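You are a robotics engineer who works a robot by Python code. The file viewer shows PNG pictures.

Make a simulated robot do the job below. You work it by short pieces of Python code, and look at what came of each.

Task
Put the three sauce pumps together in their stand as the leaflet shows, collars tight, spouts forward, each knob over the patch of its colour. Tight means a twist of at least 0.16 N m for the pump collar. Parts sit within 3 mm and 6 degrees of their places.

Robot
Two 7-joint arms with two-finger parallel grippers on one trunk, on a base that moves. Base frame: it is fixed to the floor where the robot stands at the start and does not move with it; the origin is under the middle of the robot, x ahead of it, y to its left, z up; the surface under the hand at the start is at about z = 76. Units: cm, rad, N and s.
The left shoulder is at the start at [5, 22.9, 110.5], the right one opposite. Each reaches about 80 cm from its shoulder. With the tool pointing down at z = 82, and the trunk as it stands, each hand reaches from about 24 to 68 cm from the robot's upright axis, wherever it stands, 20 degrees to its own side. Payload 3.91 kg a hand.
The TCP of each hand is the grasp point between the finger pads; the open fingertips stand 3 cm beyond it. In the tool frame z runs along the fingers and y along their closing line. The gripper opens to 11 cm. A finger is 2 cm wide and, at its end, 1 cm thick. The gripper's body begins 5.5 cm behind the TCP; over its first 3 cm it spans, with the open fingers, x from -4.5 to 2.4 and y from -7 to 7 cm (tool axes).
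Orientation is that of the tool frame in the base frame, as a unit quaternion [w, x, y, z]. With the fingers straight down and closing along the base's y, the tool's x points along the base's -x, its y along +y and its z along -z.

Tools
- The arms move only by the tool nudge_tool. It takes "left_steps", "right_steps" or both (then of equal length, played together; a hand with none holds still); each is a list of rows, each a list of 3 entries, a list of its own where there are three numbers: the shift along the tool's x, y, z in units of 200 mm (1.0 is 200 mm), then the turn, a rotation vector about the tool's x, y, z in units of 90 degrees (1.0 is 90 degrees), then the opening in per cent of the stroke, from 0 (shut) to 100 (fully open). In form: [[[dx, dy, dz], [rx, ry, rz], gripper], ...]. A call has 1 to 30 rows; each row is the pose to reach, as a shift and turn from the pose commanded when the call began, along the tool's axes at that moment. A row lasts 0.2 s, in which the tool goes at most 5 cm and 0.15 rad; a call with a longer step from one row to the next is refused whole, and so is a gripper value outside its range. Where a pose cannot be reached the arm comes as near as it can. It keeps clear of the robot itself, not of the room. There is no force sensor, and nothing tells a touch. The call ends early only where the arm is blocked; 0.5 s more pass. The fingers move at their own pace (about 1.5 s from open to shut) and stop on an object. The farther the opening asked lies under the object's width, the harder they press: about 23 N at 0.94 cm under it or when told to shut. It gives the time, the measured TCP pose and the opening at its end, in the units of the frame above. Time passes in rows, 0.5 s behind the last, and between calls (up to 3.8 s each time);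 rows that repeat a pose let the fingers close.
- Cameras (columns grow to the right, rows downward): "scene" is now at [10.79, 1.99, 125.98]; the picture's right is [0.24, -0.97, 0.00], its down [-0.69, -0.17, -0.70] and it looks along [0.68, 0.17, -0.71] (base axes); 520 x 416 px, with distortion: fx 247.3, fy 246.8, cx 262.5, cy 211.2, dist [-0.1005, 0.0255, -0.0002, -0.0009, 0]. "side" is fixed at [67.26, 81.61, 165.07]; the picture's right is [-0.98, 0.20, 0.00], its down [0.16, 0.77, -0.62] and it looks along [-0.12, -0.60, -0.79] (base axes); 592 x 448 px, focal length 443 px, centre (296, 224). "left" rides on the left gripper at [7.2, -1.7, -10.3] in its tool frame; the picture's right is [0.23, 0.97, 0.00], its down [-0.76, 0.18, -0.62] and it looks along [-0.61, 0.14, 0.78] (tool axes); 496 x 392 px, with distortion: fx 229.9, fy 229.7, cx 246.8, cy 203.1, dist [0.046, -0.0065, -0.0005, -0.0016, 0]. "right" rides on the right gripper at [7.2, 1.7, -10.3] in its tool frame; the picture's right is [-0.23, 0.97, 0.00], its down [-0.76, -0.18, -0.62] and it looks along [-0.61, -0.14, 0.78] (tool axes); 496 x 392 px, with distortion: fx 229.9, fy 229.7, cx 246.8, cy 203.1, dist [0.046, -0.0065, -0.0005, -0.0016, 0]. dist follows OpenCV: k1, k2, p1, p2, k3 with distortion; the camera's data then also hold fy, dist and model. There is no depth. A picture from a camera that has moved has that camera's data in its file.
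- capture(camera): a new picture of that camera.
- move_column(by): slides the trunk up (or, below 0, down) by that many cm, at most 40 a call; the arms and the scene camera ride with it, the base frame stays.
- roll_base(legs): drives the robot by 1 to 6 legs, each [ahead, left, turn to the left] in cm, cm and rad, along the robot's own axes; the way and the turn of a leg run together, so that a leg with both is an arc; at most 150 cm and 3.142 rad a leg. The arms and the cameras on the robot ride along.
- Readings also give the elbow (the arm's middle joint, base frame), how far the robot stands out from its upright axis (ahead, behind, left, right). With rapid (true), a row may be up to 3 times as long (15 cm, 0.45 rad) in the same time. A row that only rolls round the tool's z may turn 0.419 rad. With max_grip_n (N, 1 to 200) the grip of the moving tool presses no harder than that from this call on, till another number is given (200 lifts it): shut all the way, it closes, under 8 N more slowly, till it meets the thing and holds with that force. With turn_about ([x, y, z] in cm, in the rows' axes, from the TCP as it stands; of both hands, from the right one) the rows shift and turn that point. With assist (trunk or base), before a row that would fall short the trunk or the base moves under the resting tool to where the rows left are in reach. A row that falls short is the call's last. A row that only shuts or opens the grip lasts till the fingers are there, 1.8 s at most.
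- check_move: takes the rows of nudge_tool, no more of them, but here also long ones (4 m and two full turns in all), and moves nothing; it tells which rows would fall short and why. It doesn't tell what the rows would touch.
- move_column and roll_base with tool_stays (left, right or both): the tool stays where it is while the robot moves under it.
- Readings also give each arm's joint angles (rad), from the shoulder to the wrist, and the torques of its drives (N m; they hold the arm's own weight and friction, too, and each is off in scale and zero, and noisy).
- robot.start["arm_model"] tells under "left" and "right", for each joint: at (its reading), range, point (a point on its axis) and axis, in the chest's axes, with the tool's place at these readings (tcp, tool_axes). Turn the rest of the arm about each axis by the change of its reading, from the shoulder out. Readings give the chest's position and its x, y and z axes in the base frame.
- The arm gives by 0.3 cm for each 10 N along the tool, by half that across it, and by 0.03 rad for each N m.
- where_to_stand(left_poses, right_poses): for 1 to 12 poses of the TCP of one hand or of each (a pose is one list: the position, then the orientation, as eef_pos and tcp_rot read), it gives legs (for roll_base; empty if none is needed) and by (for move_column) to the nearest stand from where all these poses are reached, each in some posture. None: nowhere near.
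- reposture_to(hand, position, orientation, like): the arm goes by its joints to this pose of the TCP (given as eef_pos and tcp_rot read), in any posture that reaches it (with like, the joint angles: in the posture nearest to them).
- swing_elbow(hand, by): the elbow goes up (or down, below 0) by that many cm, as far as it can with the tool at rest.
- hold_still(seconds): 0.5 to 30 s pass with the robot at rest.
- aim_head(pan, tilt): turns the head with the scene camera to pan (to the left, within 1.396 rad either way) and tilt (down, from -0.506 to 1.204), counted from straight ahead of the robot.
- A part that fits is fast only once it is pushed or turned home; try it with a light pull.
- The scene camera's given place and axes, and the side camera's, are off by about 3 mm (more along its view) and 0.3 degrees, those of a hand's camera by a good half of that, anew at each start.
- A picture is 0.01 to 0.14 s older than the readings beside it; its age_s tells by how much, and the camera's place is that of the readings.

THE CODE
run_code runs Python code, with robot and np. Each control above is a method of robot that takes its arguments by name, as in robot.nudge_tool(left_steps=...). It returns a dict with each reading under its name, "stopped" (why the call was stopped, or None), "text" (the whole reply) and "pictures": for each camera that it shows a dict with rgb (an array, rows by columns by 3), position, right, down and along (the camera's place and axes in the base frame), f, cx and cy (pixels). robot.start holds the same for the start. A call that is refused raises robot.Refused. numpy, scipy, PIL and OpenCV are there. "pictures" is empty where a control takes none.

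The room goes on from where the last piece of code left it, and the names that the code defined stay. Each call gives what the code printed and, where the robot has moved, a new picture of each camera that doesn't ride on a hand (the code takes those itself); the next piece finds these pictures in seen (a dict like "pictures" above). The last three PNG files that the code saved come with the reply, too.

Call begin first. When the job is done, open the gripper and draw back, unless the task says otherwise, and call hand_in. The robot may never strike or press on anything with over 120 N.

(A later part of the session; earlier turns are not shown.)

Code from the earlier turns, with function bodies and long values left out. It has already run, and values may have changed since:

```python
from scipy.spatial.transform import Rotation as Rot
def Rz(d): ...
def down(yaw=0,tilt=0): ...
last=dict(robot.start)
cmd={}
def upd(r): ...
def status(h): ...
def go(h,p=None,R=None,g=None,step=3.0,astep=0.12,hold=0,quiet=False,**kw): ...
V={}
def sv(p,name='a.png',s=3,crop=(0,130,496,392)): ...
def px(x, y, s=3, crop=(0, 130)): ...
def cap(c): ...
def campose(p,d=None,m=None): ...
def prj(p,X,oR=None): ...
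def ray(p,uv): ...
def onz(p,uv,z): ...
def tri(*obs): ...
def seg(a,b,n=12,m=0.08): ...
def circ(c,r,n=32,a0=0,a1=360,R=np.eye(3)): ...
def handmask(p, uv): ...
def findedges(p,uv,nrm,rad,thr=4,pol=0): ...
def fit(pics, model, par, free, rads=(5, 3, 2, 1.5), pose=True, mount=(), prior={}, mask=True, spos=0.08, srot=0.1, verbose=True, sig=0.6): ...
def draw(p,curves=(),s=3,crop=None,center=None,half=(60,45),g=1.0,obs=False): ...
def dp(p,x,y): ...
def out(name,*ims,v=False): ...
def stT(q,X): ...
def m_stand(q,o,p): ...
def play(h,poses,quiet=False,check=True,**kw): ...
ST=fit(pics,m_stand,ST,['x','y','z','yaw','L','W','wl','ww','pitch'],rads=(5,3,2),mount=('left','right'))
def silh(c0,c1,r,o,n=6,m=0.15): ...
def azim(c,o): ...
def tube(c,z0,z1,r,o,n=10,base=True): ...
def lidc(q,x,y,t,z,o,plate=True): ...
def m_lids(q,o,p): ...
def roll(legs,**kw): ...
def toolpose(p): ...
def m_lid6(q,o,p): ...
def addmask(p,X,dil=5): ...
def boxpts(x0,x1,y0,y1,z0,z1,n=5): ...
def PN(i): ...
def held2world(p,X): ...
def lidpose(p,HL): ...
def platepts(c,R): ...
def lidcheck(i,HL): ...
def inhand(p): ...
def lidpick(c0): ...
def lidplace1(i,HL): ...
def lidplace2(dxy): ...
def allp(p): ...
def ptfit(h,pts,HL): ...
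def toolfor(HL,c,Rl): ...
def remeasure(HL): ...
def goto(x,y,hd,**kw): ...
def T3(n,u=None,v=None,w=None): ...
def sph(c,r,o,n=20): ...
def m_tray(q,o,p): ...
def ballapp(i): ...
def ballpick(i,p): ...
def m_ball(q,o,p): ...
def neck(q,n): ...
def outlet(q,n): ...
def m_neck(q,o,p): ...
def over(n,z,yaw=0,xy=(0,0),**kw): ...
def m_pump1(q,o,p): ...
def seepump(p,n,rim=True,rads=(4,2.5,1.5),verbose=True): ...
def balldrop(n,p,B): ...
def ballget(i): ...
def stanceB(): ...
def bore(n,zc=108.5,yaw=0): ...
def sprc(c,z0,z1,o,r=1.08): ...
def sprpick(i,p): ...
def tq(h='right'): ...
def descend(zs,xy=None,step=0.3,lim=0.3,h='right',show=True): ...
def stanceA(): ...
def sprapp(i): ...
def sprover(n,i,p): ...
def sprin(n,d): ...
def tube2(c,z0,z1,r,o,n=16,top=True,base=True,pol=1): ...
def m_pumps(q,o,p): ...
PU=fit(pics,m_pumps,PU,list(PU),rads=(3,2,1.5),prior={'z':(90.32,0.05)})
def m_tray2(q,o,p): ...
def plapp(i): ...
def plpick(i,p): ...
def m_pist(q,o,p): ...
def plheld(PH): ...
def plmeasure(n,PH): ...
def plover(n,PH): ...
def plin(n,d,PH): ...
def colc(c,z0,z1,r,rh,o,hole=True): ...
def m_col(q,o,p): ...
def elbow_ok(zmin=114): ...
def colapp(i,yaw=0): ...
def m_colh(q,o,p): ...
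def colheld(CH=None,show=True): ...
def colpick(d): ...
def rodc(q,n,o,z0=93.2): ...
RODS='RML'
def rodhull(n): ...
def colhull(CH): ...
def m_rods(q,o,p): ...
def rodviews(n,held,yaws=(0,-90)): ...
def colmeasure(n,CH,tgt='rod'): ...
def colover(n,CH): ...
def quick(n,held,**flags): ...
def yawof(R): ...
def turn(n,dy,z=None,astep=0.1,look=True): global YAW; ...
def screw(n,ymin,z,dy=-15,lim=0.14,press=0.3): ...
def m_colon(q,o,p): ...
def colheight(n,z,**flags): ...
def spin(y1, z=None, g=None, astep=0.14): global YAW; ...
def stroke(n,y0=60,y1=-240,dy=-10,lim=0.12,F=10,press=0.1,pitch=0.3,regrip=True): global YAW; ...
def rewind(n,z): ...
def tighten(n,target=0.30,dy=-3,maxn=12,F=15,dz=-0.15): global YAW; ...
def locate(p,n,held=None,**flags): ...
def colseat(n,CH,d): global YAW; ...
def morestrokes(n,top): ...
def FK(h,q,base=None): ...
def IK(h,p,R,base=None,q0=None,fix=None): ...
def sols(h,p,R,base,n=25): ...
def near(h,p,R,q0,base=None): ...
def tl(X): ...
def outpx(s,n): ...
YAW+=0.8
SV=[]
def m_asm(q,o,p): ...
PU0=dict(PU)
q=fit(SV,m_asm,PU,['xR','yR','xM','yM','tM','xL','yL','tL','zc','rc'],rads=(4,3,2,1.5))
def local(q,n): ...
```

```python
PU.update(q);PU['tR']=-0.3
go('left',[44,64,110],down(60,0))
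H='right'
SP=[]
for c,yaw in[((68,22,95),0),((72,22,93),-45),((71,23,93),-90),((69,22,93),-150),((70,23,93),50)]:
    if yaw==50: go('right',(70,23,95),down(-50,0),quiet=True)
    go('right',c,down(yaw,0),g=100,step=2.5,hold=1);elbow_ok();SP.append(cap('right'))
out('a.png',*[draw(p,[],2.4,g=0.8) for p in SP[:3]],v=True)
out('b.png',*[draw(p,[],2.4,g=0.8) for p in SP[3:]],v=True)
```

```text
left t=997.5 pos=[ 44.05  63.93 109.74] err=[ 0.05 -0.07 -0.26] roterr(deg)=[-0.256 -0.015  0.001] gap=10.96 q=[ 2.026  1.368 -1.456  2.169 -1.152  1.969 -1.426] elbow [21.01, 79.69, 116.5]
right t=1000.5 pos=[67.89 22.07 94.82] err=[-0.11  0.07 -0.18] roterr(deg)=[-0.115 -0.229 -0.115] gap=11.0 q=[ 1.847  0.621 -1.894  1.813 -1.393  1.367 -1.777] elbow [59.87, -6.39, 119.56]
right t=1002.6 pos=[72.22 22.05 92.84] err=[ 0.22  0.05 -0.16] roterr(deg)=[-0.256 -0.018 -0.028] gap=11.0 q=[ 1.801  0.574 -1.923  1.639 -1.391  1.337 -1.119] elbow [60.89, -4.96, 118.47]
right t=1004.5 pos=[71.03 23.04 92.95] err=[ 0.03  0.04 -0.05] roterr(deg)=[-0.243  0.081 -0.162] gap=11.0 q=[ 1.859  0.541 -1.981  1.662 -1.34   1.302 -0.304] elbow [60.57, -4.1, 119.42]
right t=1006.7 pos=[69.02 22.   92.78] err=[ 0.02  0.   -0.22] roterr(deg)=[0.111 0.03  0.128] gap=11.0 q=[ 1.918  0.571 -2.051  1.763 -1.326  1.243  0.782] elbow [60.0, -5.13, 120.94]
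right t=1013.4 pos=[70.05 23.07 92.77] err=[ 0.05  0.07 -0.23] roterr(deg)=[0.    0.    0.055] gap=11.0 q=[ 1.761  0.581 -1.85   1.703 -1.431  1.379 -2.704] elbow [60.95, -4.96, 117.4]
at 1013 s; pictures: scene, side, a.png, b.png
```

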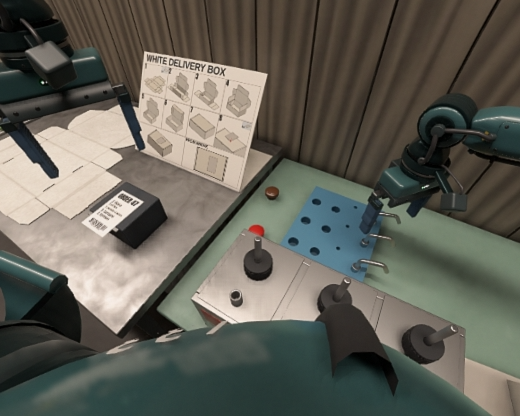

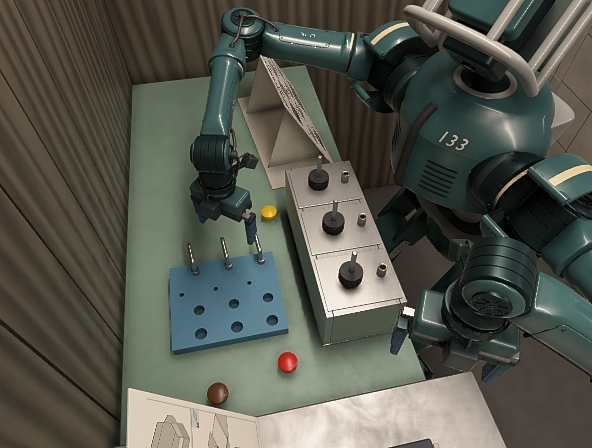

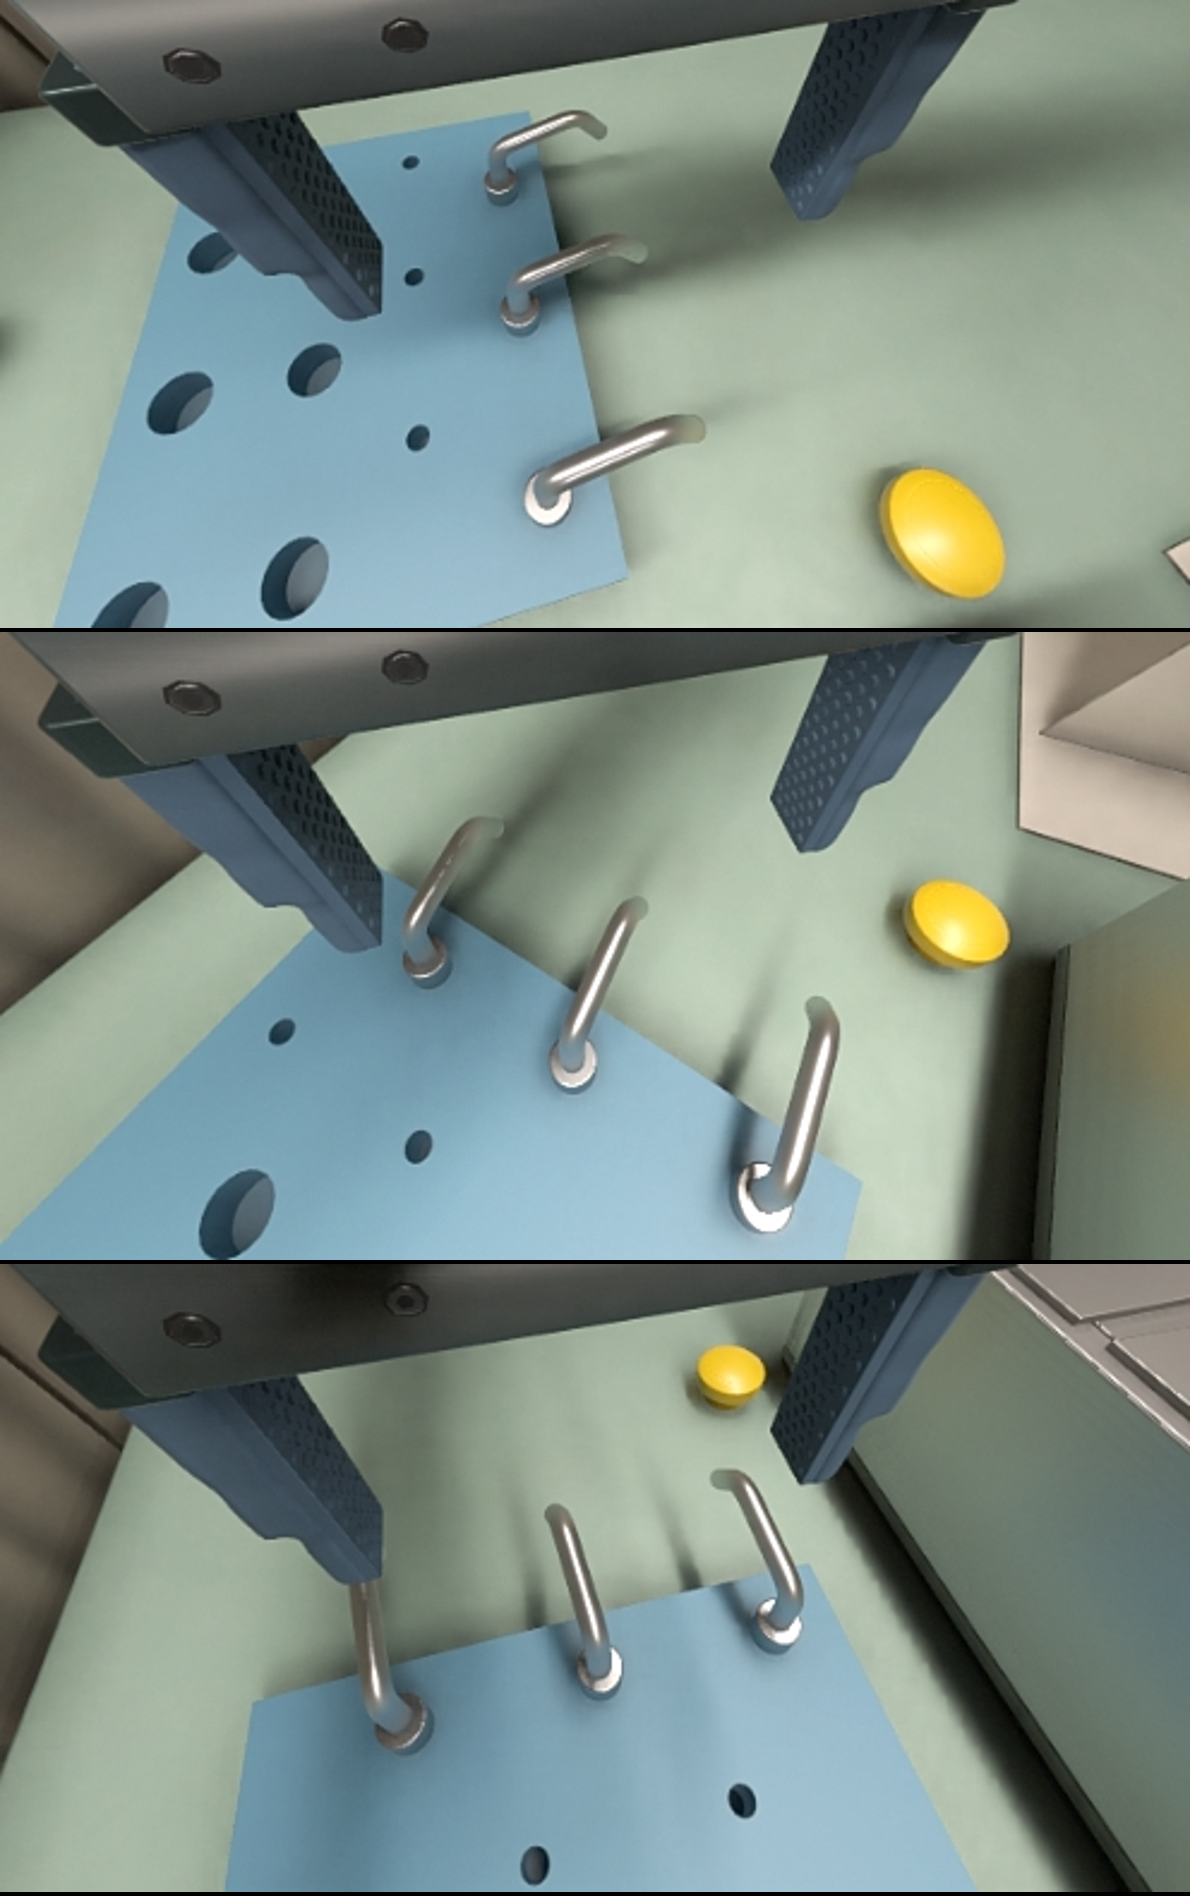

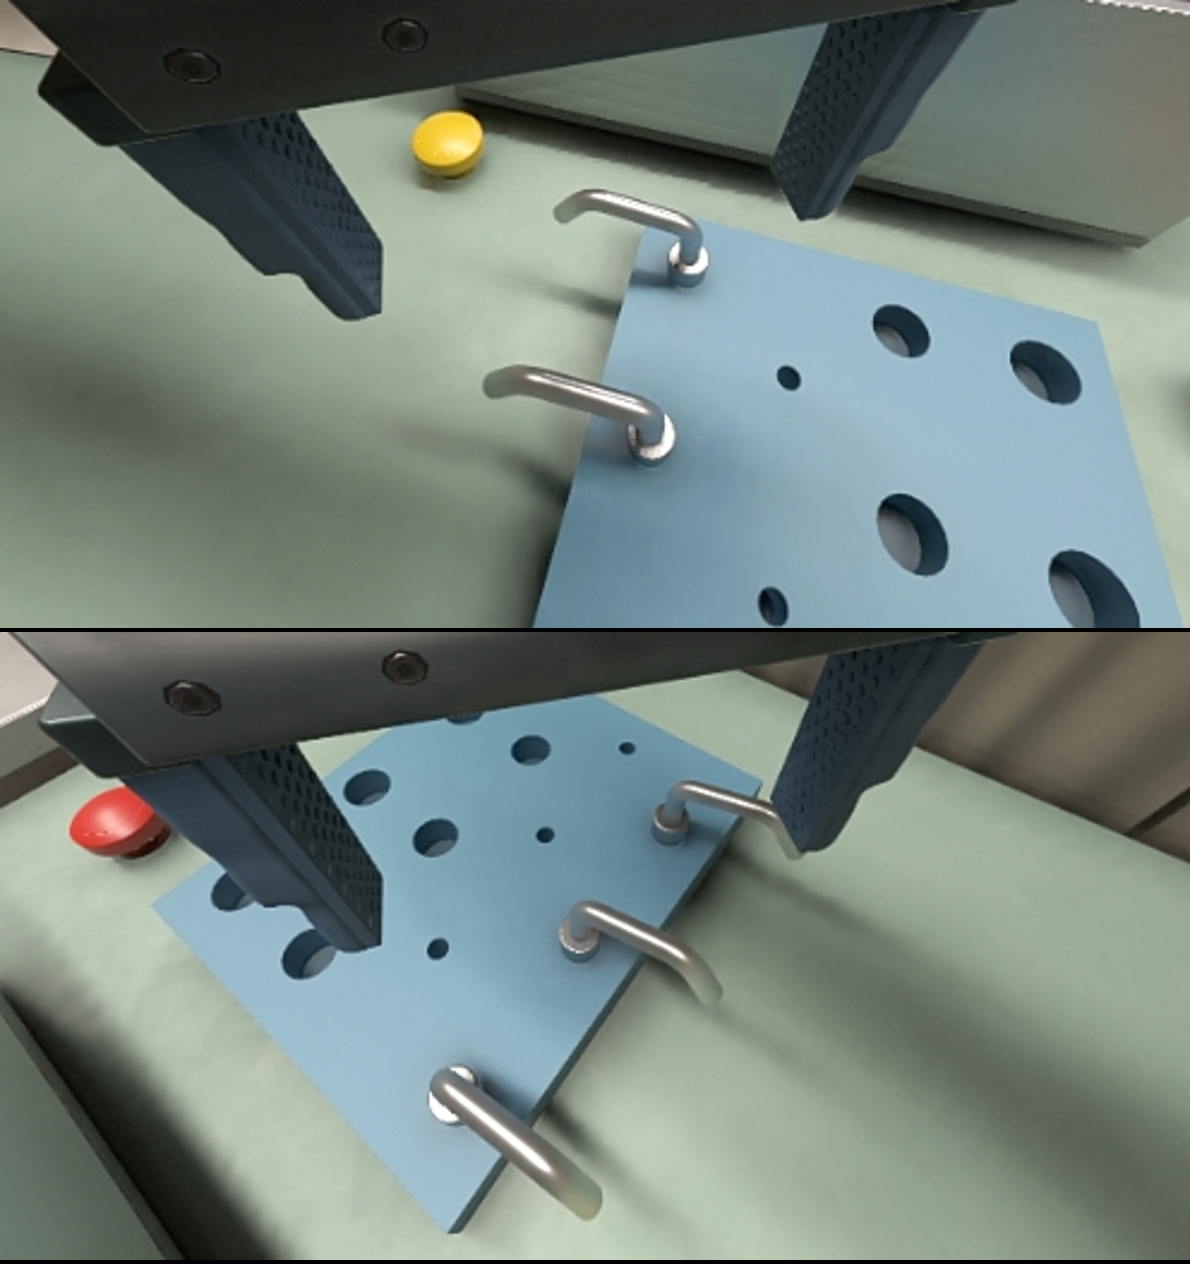

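```python
for p in SP:
    draw(p,[],2.4)
pts={'ring':[(0,520,313),(3,652,436),(4,580,304),(2,600,404),(1,573,1064-632)],'b1':[(0,520,283),(3,646,410),(4,587,280)],'b2':[(0,615,245),(3,522,378),(4,685,330)],'tip':[(0,638,253),(3,495,385),(4,710,358)]}
for k,v in pts.items(): print(k,*tri(*[(SP[i],dp(SP[i],x,y)) for i,x,y in v]))
def spline(q):
    # centre line in the spout's plane (u along the arm, w above the ring's underside)
    return np.array([[0,q['hr']],[0,q['w1']],[q['u2'],q['w2']],[q['u3'],q['w3']],[q['u4'],q['w4']]])
def spc(q,t,R,o,stem=False,segs=(0,2,3),ring=True):
    ol=R.T@(o-t);P=spline(q);P=np.c_[P[:,0],0*P[:,0],P[:,1]];cs=[]
    for i in segs:
        cs+=silh(P[i],P[i+1],q['rt'],ol,{0:3,2:9,3:3,1:2}[i],0.3 if i==0 else 0.15)
    if ring:
        cs+=[c[0] for c in tube2([0,0],0,q['hr'],q['rr'],ol,14)]
    if stem: cs+=silh([0,0,-q['ls']],[0,0,0],q['rs'],ol,5,0.1)
    return [c@R.T+t for c in cs]
def m_sp(q,o,p):
    return sum([spc(q,np.array([q['x%d'%i],q['y%d'%i],q['z']]),Rz(q['a%d'%i]),o) for i in p.get('sps',SLEFT)],[])
SLEFT=(1,2,3)
```

```text
ring [71.187 24.858 79.82 ] [array([ 0.8, -0.1]), array([1.2, 0.9]), array([ 0.6, -0.3]), array([ 0.6, -0.6]), array([0. , 0.6])]
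b1 [71.205 24.437 82.895] [array([0.1, 0.1]), array([ 1. , -0.2]), array([0.8, 0.1])]
b2 [71.6   20.225 83.646] [array([ 0.9, -0.3]), array([0.7, 0.4]), array([-0.4, -0.1])]
tip [71.768 19.087 82.176] [array([1.1, 0.2]), array([0.7, 0.4]), array([-0.3, -0.8])]
at 1013 s; pictures: none, as the robot has not moved
```

```python
SS=dict(z=78.6,hr=1.2,rr=0.9,rt=0.47,w1=3.7,u2=0.8,w2=4.55,u3=4.7,w3=5.05,u4=5.9,w4=3.5,ls=2.0,rs=0.55,x1=63.7,y1=24.8,a1=-84,x2=71.2,y2=24.85,a2=-84,x3=78.7,y3=24.9,a3=-84)
for p in SP: p.pop('d',None)
q=fit(SP,m_sp,SS,['x1','y1','a1','x2','y2','a2','x3','y3','a3','w2','w3'],rads=(5,4,3))
q=fit(SP,m_sp,q,['x1','y1','a1','x2','y2','a2','x3','y3','a3','w2','w3','u4','u3','rt','rr','hr','z'],rads=(3,2,1.5),prior={'z':(78.57,0.1)})
SS=q
out('a.png',*[draw(p,m_sp(q,campose(p)[0],p),8,center=[71.3,22.5,82],half=(60,45),g=0.8) for p in SP[:2]])
out('b.png',*[draw(p,m_sp(q,campose(p)[0],p),8,center=[71.3,22.5,82],half=(60,45),g=0.8) for p in SP[3:]])
```

```text
x1=63.761(0.039) y1=24.839(0.039) a1=-84.957(0.164) x2=71.281(0.038) y2=24.841(0.039) a2=-84.905(0.180) x3=78.798(0.043) y3=24.849(0.040) a3=-84.088(0.425) w2=4.179(0.039) w3=4.857(0.043)
   right 162 med|e|=0.56 [-0.122  0.077  0.1    0.008  0.094  0.071]
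   right 162 med|e|=0.34 [ 0.014  0.054  0.058  0.016 -0.016 -0.071]
   right 149 med|e|=0.39 [ 0.098  0.038 -0.005 -0.009 -0.042 -0.044]
   right 110 med|e|=0.45 [ 0.117 -0.061  0.092 -0.038 -0.039 -0.003]
   right 158 med|e|=0.33 [-0.107 -0.108  0.05  -0.054  0.018  0.047]
x1=63.801(0.041) y1=24.839(0.039) a1=-84.830(0.168) x2=71.243(0.039) y2=24.836(0.039) a2=-84.802(0.176) x3=78.686(0.054) y3=24.837(0.040) a3=-84.708(0.417) w2=4.330(0.050) w3=5.177(0.056) u4=5.779(0.051) u3=4.481(0.040) rt=0.469(0.003) rr=0.845(0.008) hr=1.700(0.063) z=78.622(0.083)
   right 159 med|e|=0.19 [-0.015  0.102 -0.052  0.014  0.051  0.02 ]
   right 153 med|e|=0.18 [ 0.011  0.018  0.048 -0.013 -0.029 -0.016]
   right 141 med|e|=0.19 [ 0.051 -0.017 -0.078 -0.02  -0.06  -0.034]
   right 105 med|e|=0.18 [ 0.016 -0.05  -0.005 -0.033 -0.008  0.013]
   right 155 med|e|=0.21 [-0.062 -0.053  0.054 -0.034  0.007  0.022]
at 1013 s; pictures: a.png, b.png
```

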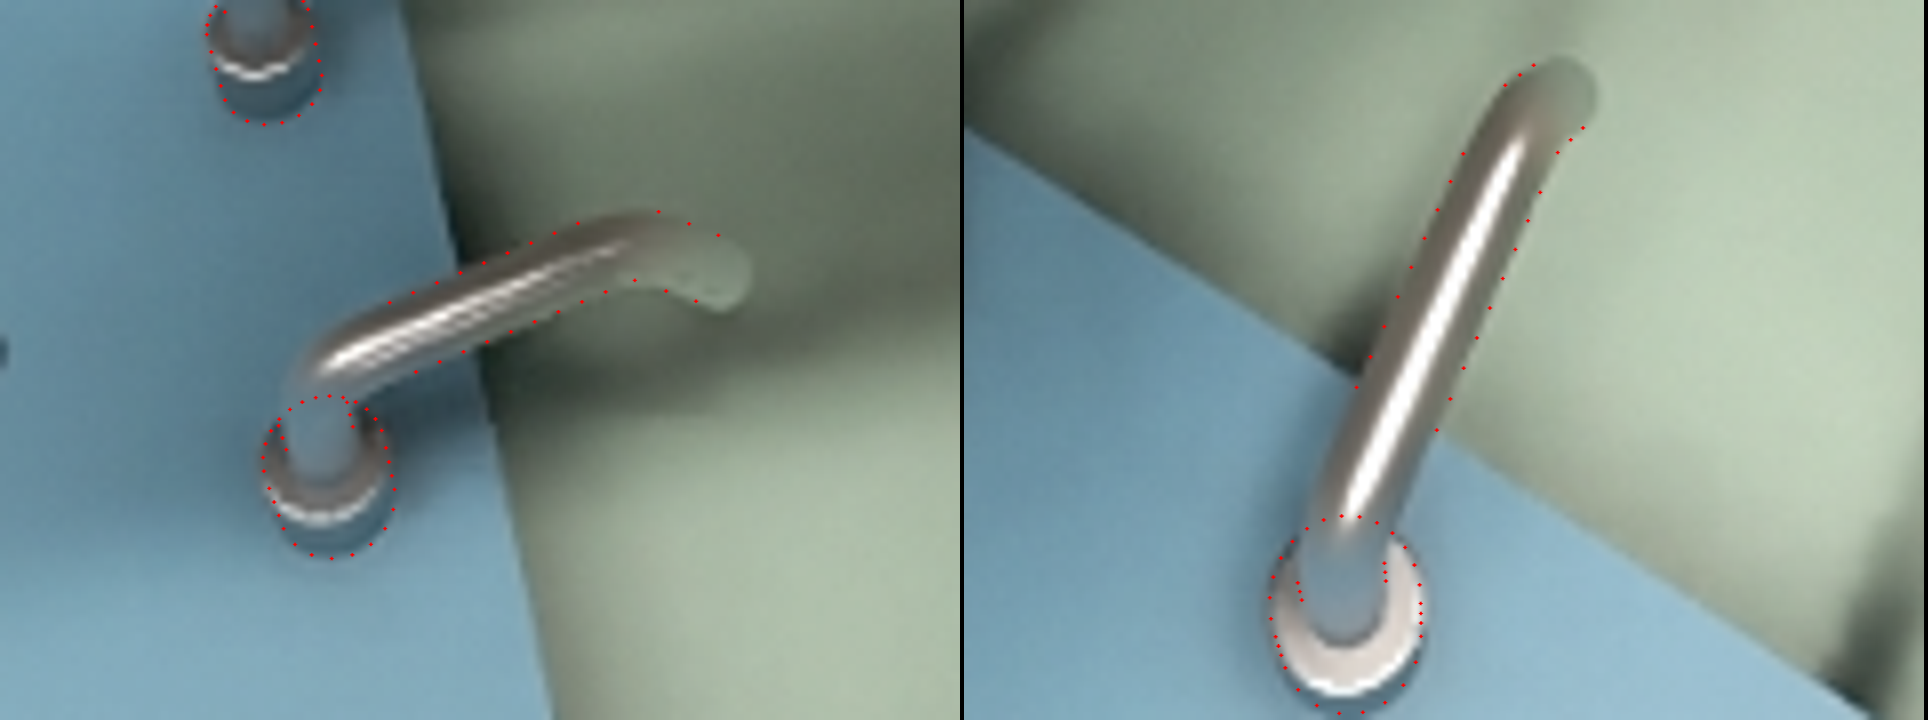

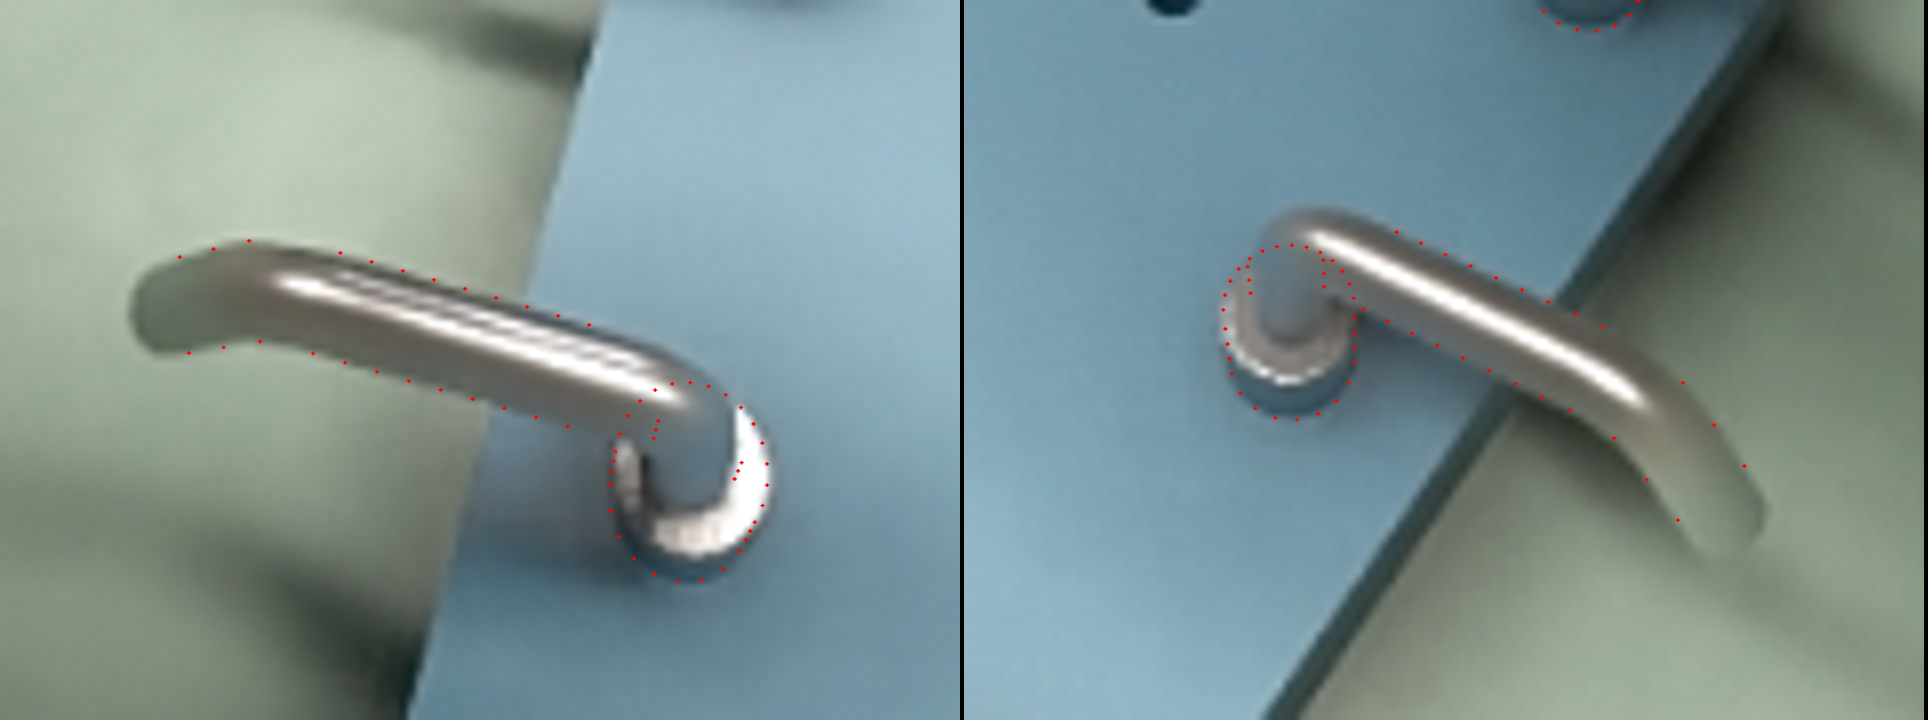

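```python
print({k:(v.get('cam'),np.round(v['position']).tolist(),np.round(v['along'],1).tolist()) for k,v in V.items() if isinstance(v,dict)})
import os;print(os.listdir('.'))
```

```text
{'l1a': ('right', [65.0, -2.0, 114.0], [0.6, -0.1, -0.8]), 'l2a': ('right', [67.0, -16.0, 114.0], [0.6, -0.1, -0.8]), 's1': ('left', [43.0, 25.0, 116.0], [0.6, 0.1, -0.8]), 's2': ('left', [45.0, 38.0, 114.0], [0.6, -0.2, -0.8]), 's3': ('left', [45.0, 31.0, 114.0], [0.5, -0.4, -0.8]), 's4': ('left', [46.0, 29.0, 116.0], [0.5, 0.3, -0.8]), 's5': ('left', [50.0, 15.0, 114.0], [0.0, 0.6, -0.8]), 's6': ('left', [45.0, 43.0, 120.0], [0.6, 0.2, -0.8]), 's7': ('right', [47.0, 22.0, 116.0], [0.6, -0.1, -0.8]), 's8': ('right', [47.0, 10.0, 116.0], [0.4, 0.5, -0.8]), 's9': ('right', [53.0, 25.0, 114.0], [0.1, -0.6, -0.8]), 's10': ('right', [58.0, 16.0, 114.0], [-0.6, 0.0, -0.8]), 'l2b': ('right', [72.0, -3.0, 114.0], [0.2, -0.6, -0.8]), 'l1b': ('right', [68.0, -8.0, 111.0], [0.6, 0.2, -0.8]), 'l2c': ('right', [66.0, -19.0, 106.0], [0.6, 0.0, -0.8]), 'l2d': ('right', [66.0, -18.0, 102.0], [0.6, 0.0, -0.8]), 'l2e': ('right', [66.0, -18.0, 102.0], [0.6, 0.0, -0.8]), 'l2f': ('right', [66.0, -18.0, 104.0], [0.6, 0.0, -0.8]), 'p1a': ('right', [41.0, 40.0, 114.0], [0.6, -0.1, -0.8]), 'l1c': ('right', [87.0, -3.0, 106.0], [-0.6, 0.3, -0.8]), 'p0a': ('right', [52.0, 31.0, 114.0], [-0.1, -0.6, -0.8]), 'p0b': ('right', [56.0, 23.0, 114.0], [-0.6, 0.1, -0.8]), 'pa': ('right', [41.0, 17.0, 114.0], [0.6, -0.1, -0.8]), 'pb': ('right', [43.0, 11.0, 116.0], [0.4, 0.5, -0.8]), 'pc': ('right', [51.0, 21.0, 114.0], [-0.1, -0.6, -0.8]), 't1': ('right', [59.0, 33.0, 110.0], [0.6, -0.1, -0.8]), 't2': ('right', [67.0, 33.0, 108.0], [0.6, -0.1, -0.8]), 't3': ('right', [75.0, 37.0, 108.0], [-0.1, -0.6, -0.8]), 't4': ('right',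 [84.0, 37.0, 95.0], [-0.1, -0.6, -0.8]), 't5': ('right', [65.0, 42.0, 99.0], [-0.1, -0.6, -0.8]), 'cR': ('right', [41.0, 16.0, 106.0], [0.6, -0.1, -0.8]), 'bR': ('right', [48.0, 14.0, 109.0], [0.4, -0.1, -0.9]), 'cM': ('right', [41.0, 29.0, 107.0], [0.6, -0.1, -0.8]), 'bM': ('right', [48.0, 27.0, 108.0], [0.4, -0.1, -0.9]), 'cL': ('right', [41.0, 42.0, 107.0], [0.6, -0.1, -0.8]), 'bL': ('right', [48.0, 40.0, 109.0], [0.4, -0.1, -0.9]), 'k1': ('right', [61.0, 11.0, 102.0], [0.6, -0.1, -0.8]), 'k2': ('right', [70.0, 16.0, 98.0], [-0.1, -0.6, -0.8]), 'k3': ('right', [71.0, 11.0, 98.0], [0.6, -0.1, -0.8])}
['now.json', '.link', '.new', 'a.png', '.mark', 'c.png', '.shown', 'printed.txt', 'pics', 'b.png']
at 1013 s; pictures: none, as the robot has not moved
```

```python
go('right',(72,24,100),down(-60,0),quiet=True);elbow_ok(120)
r=robot.aim_head(pan=-1.05,tilt=0.75);upd(r)
s=cap('scene');out('a.png',draw(s,[],3.5))
p=dict(robot.start['pictures']['scene'],cam='scene');out('b.png',draw(p,[],3))
```

```text
at 1019 s; pictures: scene, side, a.png, b.png
```

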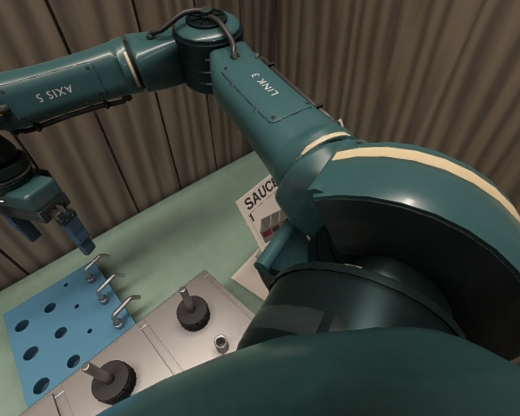

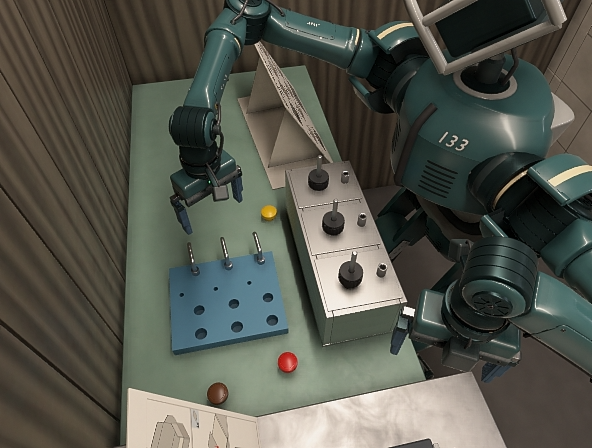

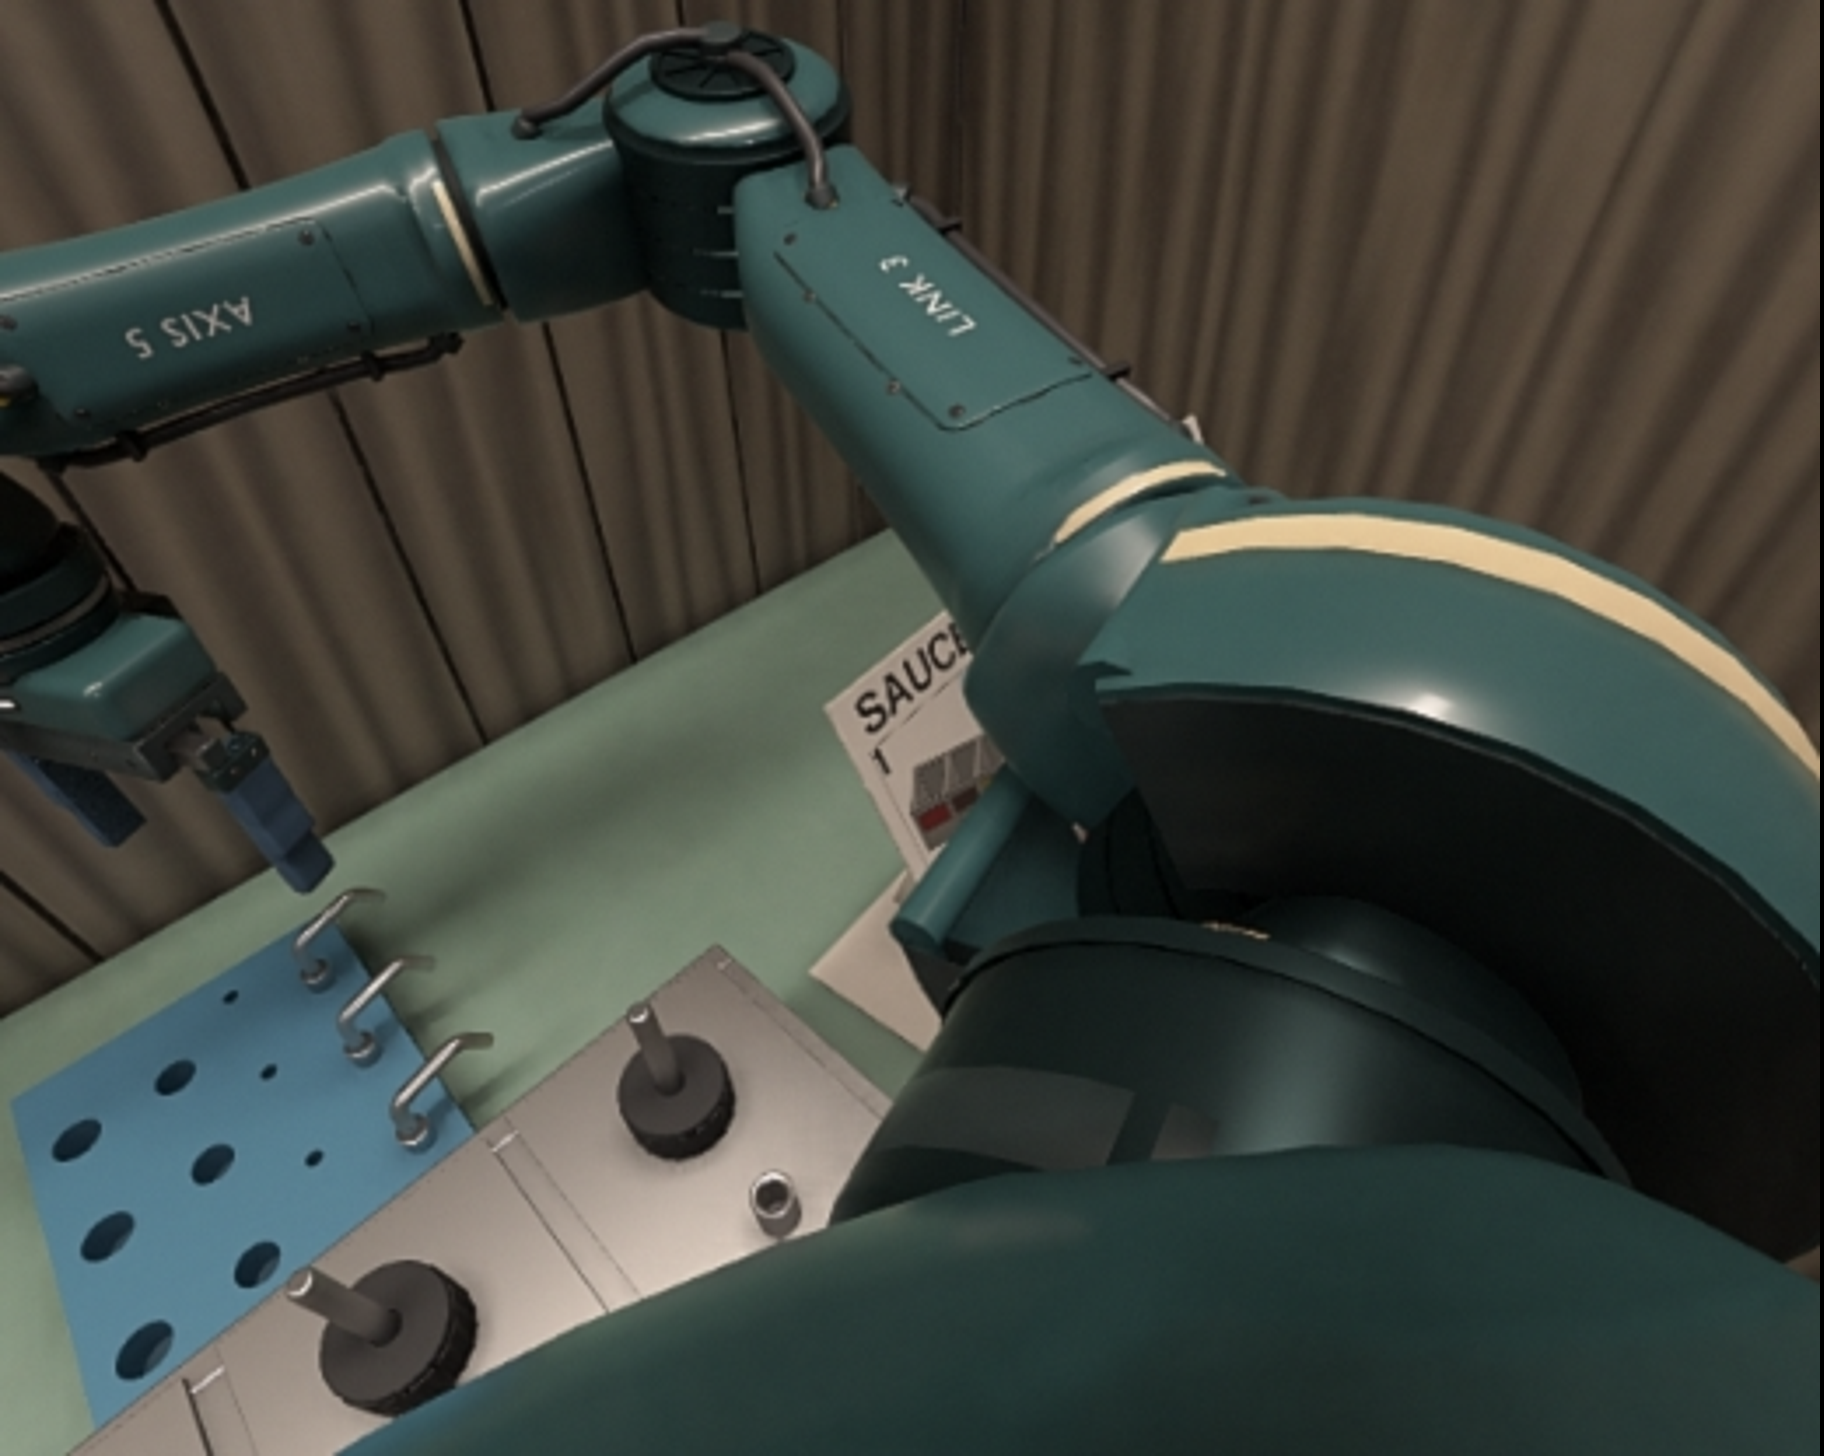

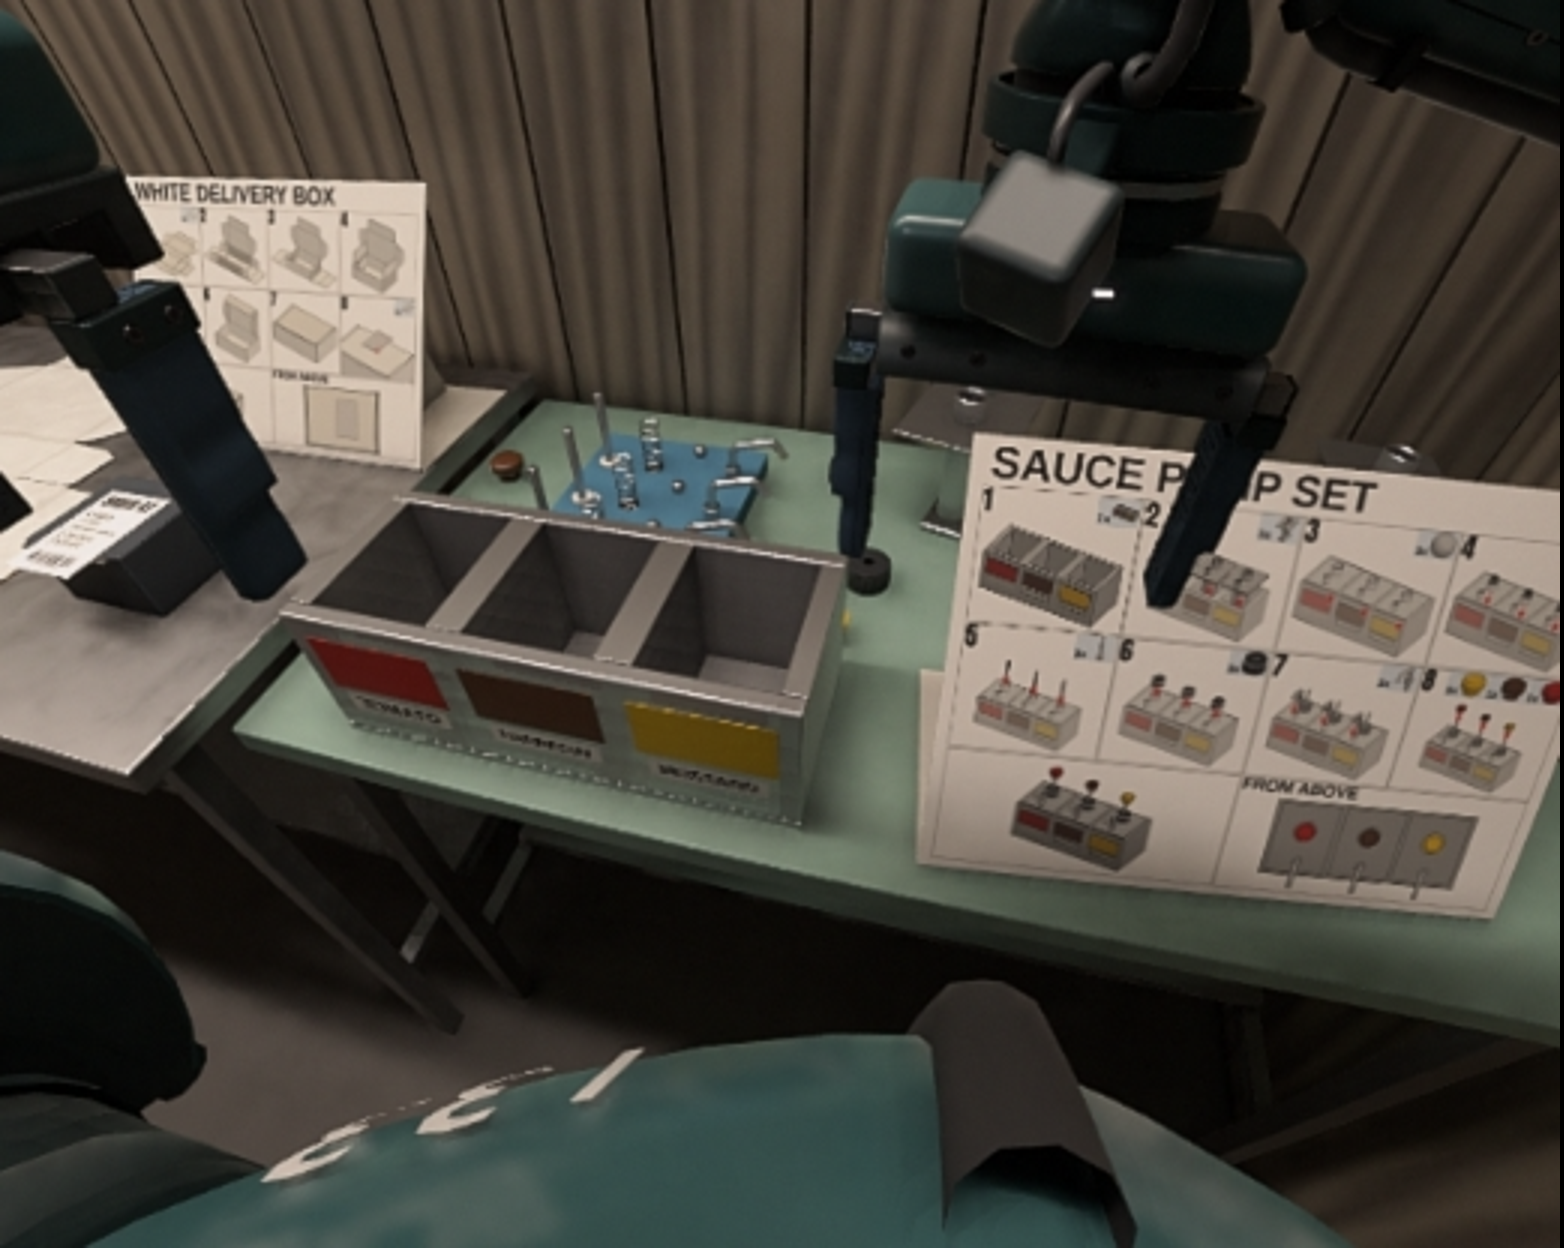

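```python
r=robot.aim_head(pan=-0.1,tilt=0.85);upd(r)
def spapp(i):
    a=SS['a%d'%i];c=np.array([SS['x%d'%i],SS['y%d'%i],0])+Rz(a)@[0.3,0,0]
    go('right',c+[0,0,93],down(a,0),g=32,step=2.5,quiet=True);elbow_ok(116)
    go('right',c+[0,0,87.5],step=1.5,hold=1);elbow_ok(114)
    p=cap('right');p['sps']=(i,)
    q=fit([p],m_sp,SS,['x%d'%i,'y%d'%i,'a%d'%i],rads=(3,2,1.5),pose=False)
    d=np.array([q['x%d'%i],q['y%d'%i],SS['z']+SS['hr']+3.3])+Rz(a)@[0.3,0,0]-toolpose(p)[0];print('to go',d)
    out('a.png',draw(p,m_sp(q,campose(p)[0],p),3));return d
d=spapp(3)
```

```text
right t=1022.9 pos=[78.74 24.53 87.29] err=[ 0.026 -0.008 -0.21 ] roterr(deg)=[ 0.     0.    -0.025] gap=3.48 q=[ 1.691  0.372 -2.007  1.227 -1.321  1.246 -0.648] elbow [61.68, 1.14, 115.49]
x3=78.845(0.015) y3=25.050(0.021) a3=-84.043(0.354)
   right 47 med|e|=0.21 [0. 0. 0. 0. 0. 0.]
to go [ 0.053  0.068 -3.617]
at 1023 s; pictures: scene, side, a.png
```

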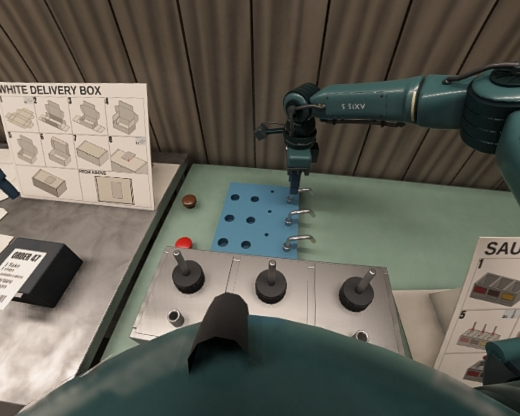

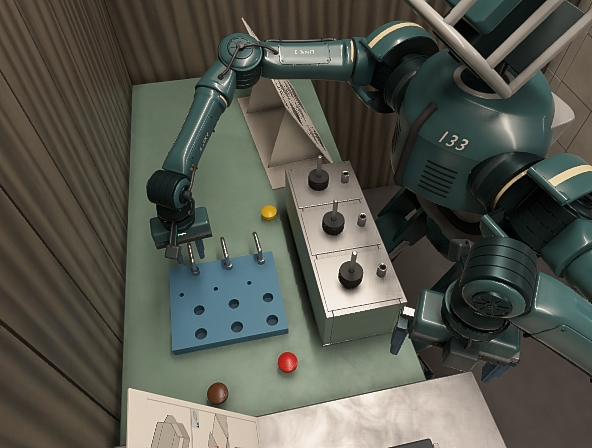

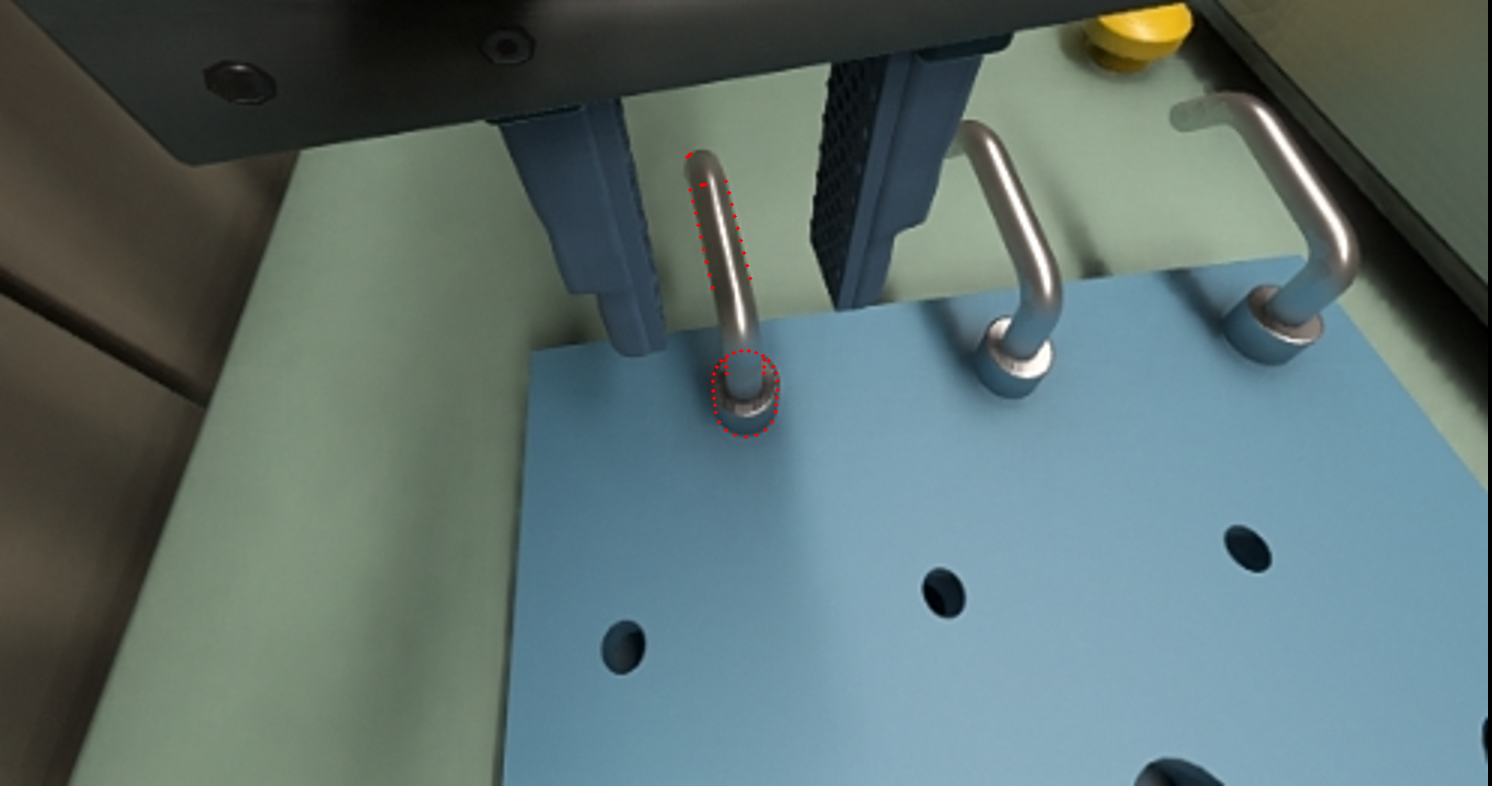

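```python
def spT(q): return np.array([q['x'],q['y'],q['z0']]),Rot.from_rotvec(np.radians([q['rx'],q['ry'],0])).as_matrix()@Rz(q['a'])
def m_sph(q,o,p):
    t,R=spT(q);ol=R.T@(o-t);az=azim([0,0],ol)
    P=spline(q);P=np.c_[P[:,0],0*P[:,0],P[:,1]]
    cs=silh(P[2]*0.7+P[3]*0.3,P[3],q['rt'],ol,8,0.1) if p.get('arm',True) else []
    cs+=[circ([0,0,0.05],q['rr'],14,az-80,az+80)]+silh([0,0,0],[0,0,q['hr']],q['rr'],ol,4,0.2)
    if p.get('stem'): cs+=silh([0,0,-q['ls']],[0,0,-0.5],q['rs'],ol,5,0.1)+[circ([0,0,-q['ls']],q['rs'],8,az-60,az+60)]
    return [c@R.T+t for c in cs]
def spheld(SH=None,stem=False,free=('x','y','z0','a')):
    p=cap('right');h=inhand(p);h['stem']=stem
    SH=SH or dict(SS,x=-0.3,y=0,z0=-5.0,rx=0,ry=0,a=0)
    SH=fit([h],m_sph,SH,list(free),rads=(3,2,1.5),pose=False,mask=False,prior={'z0':(SH['z0'],0.08)})
    return SH,draw(h,m_sph(SH,campose(h)[0],h),6,crop=(195,140,300,300),g=0.7),h
go('right',cmd['right'][0]+[d[0],d[1],d[2]+1.2],step=0.8,quiet=True);elbow_ok(113)
go('right',cmd['right'][0]-[0,0,1.2],step=0.5,hold=1)
SH0,im0,h0=spheld()
go('right',g=0,max_grip_n=25,quiet=True);go('right',hold=2)
SH1,im1,h1=spheld(SH0)
t0=tq()
go('right',cmd['right'][0]+[0,0,1],step=0.3,hold=1);print(tq()-t0)
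go('right',cmd['right'][0]+[0,0,7],step=0.8,hold=1)
SH,im2,h2=spheld(SH1)
out('a.png',im0,im1,im2)
```

```text
right t=1025.0 pos=[78.97 24.62 83.59] err=[ 0.203  0.014 -0.293] roterr(deg)=[ 0.     0.    -0.025] gap=3.48 q=[ 1.623  0.353 -2.021  1.187 -1.353  1.192 -0.654] elbow [62.5, 1.65, 113.34]
x=-0.320(0.034) y=0.049(0.018) z0=-5.004(0.077) a=0.201(0.426)
   right 32 med|e|=0.22 [0. 0. 0. 0. 0. 0.]
right t=1026.5 pos=[78.82 24.69 83.77] err=[ 0.053  0.084 -0.113] roterr(deg)=[ 0.     0.    -0.025] gap=0.87 q=[ 1.625  0.353 -2.019  1.189 -1.351  1.194 -0.654] elbow [62.44, 1.76, 113.45]
x=-0.349(0.034) y=0.027(0.019) z0=-5.003(0.079) a=1.069(0.463)
   right 27 med|e|=0.18 [0. 0. 0. 0. 0. 0.]
right t=1027.7 pos=[78.92 24.69 84.69] err=[ 0.153  0.084 -0.193] roterr(deg)=[ 0.     0.    -0.025] gap=0.87 q=[ 1.641  0.358 -2.014  1.199 -1.346  1.21  -0.653] elbow [62.4, 1.86, 113.79]
[ 0.56  0.16  0.38  0.18  0.12  0.06 -0.02]
right t=1030.1 pos=[78.78 24.73 91.63] err=[ 0.013  0.124 -0.253] roterr(deg)=[ 0.     0.    -0.025] gap=0.87 q=[ 1.756  0.387 -1.962  1.248 -1.299  1.33  -0.646] elbow [61.92, 1.13, 117.34]
x=-0.378(0.036) y=0.051(0.016) z0=-4.997(0.078) a=0.576(0.427)
   right 25 med|e|=0.13 [0. 0. 0. 0. 0. 0.]
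at 1030 s; pictures: scene, side, a.png
```

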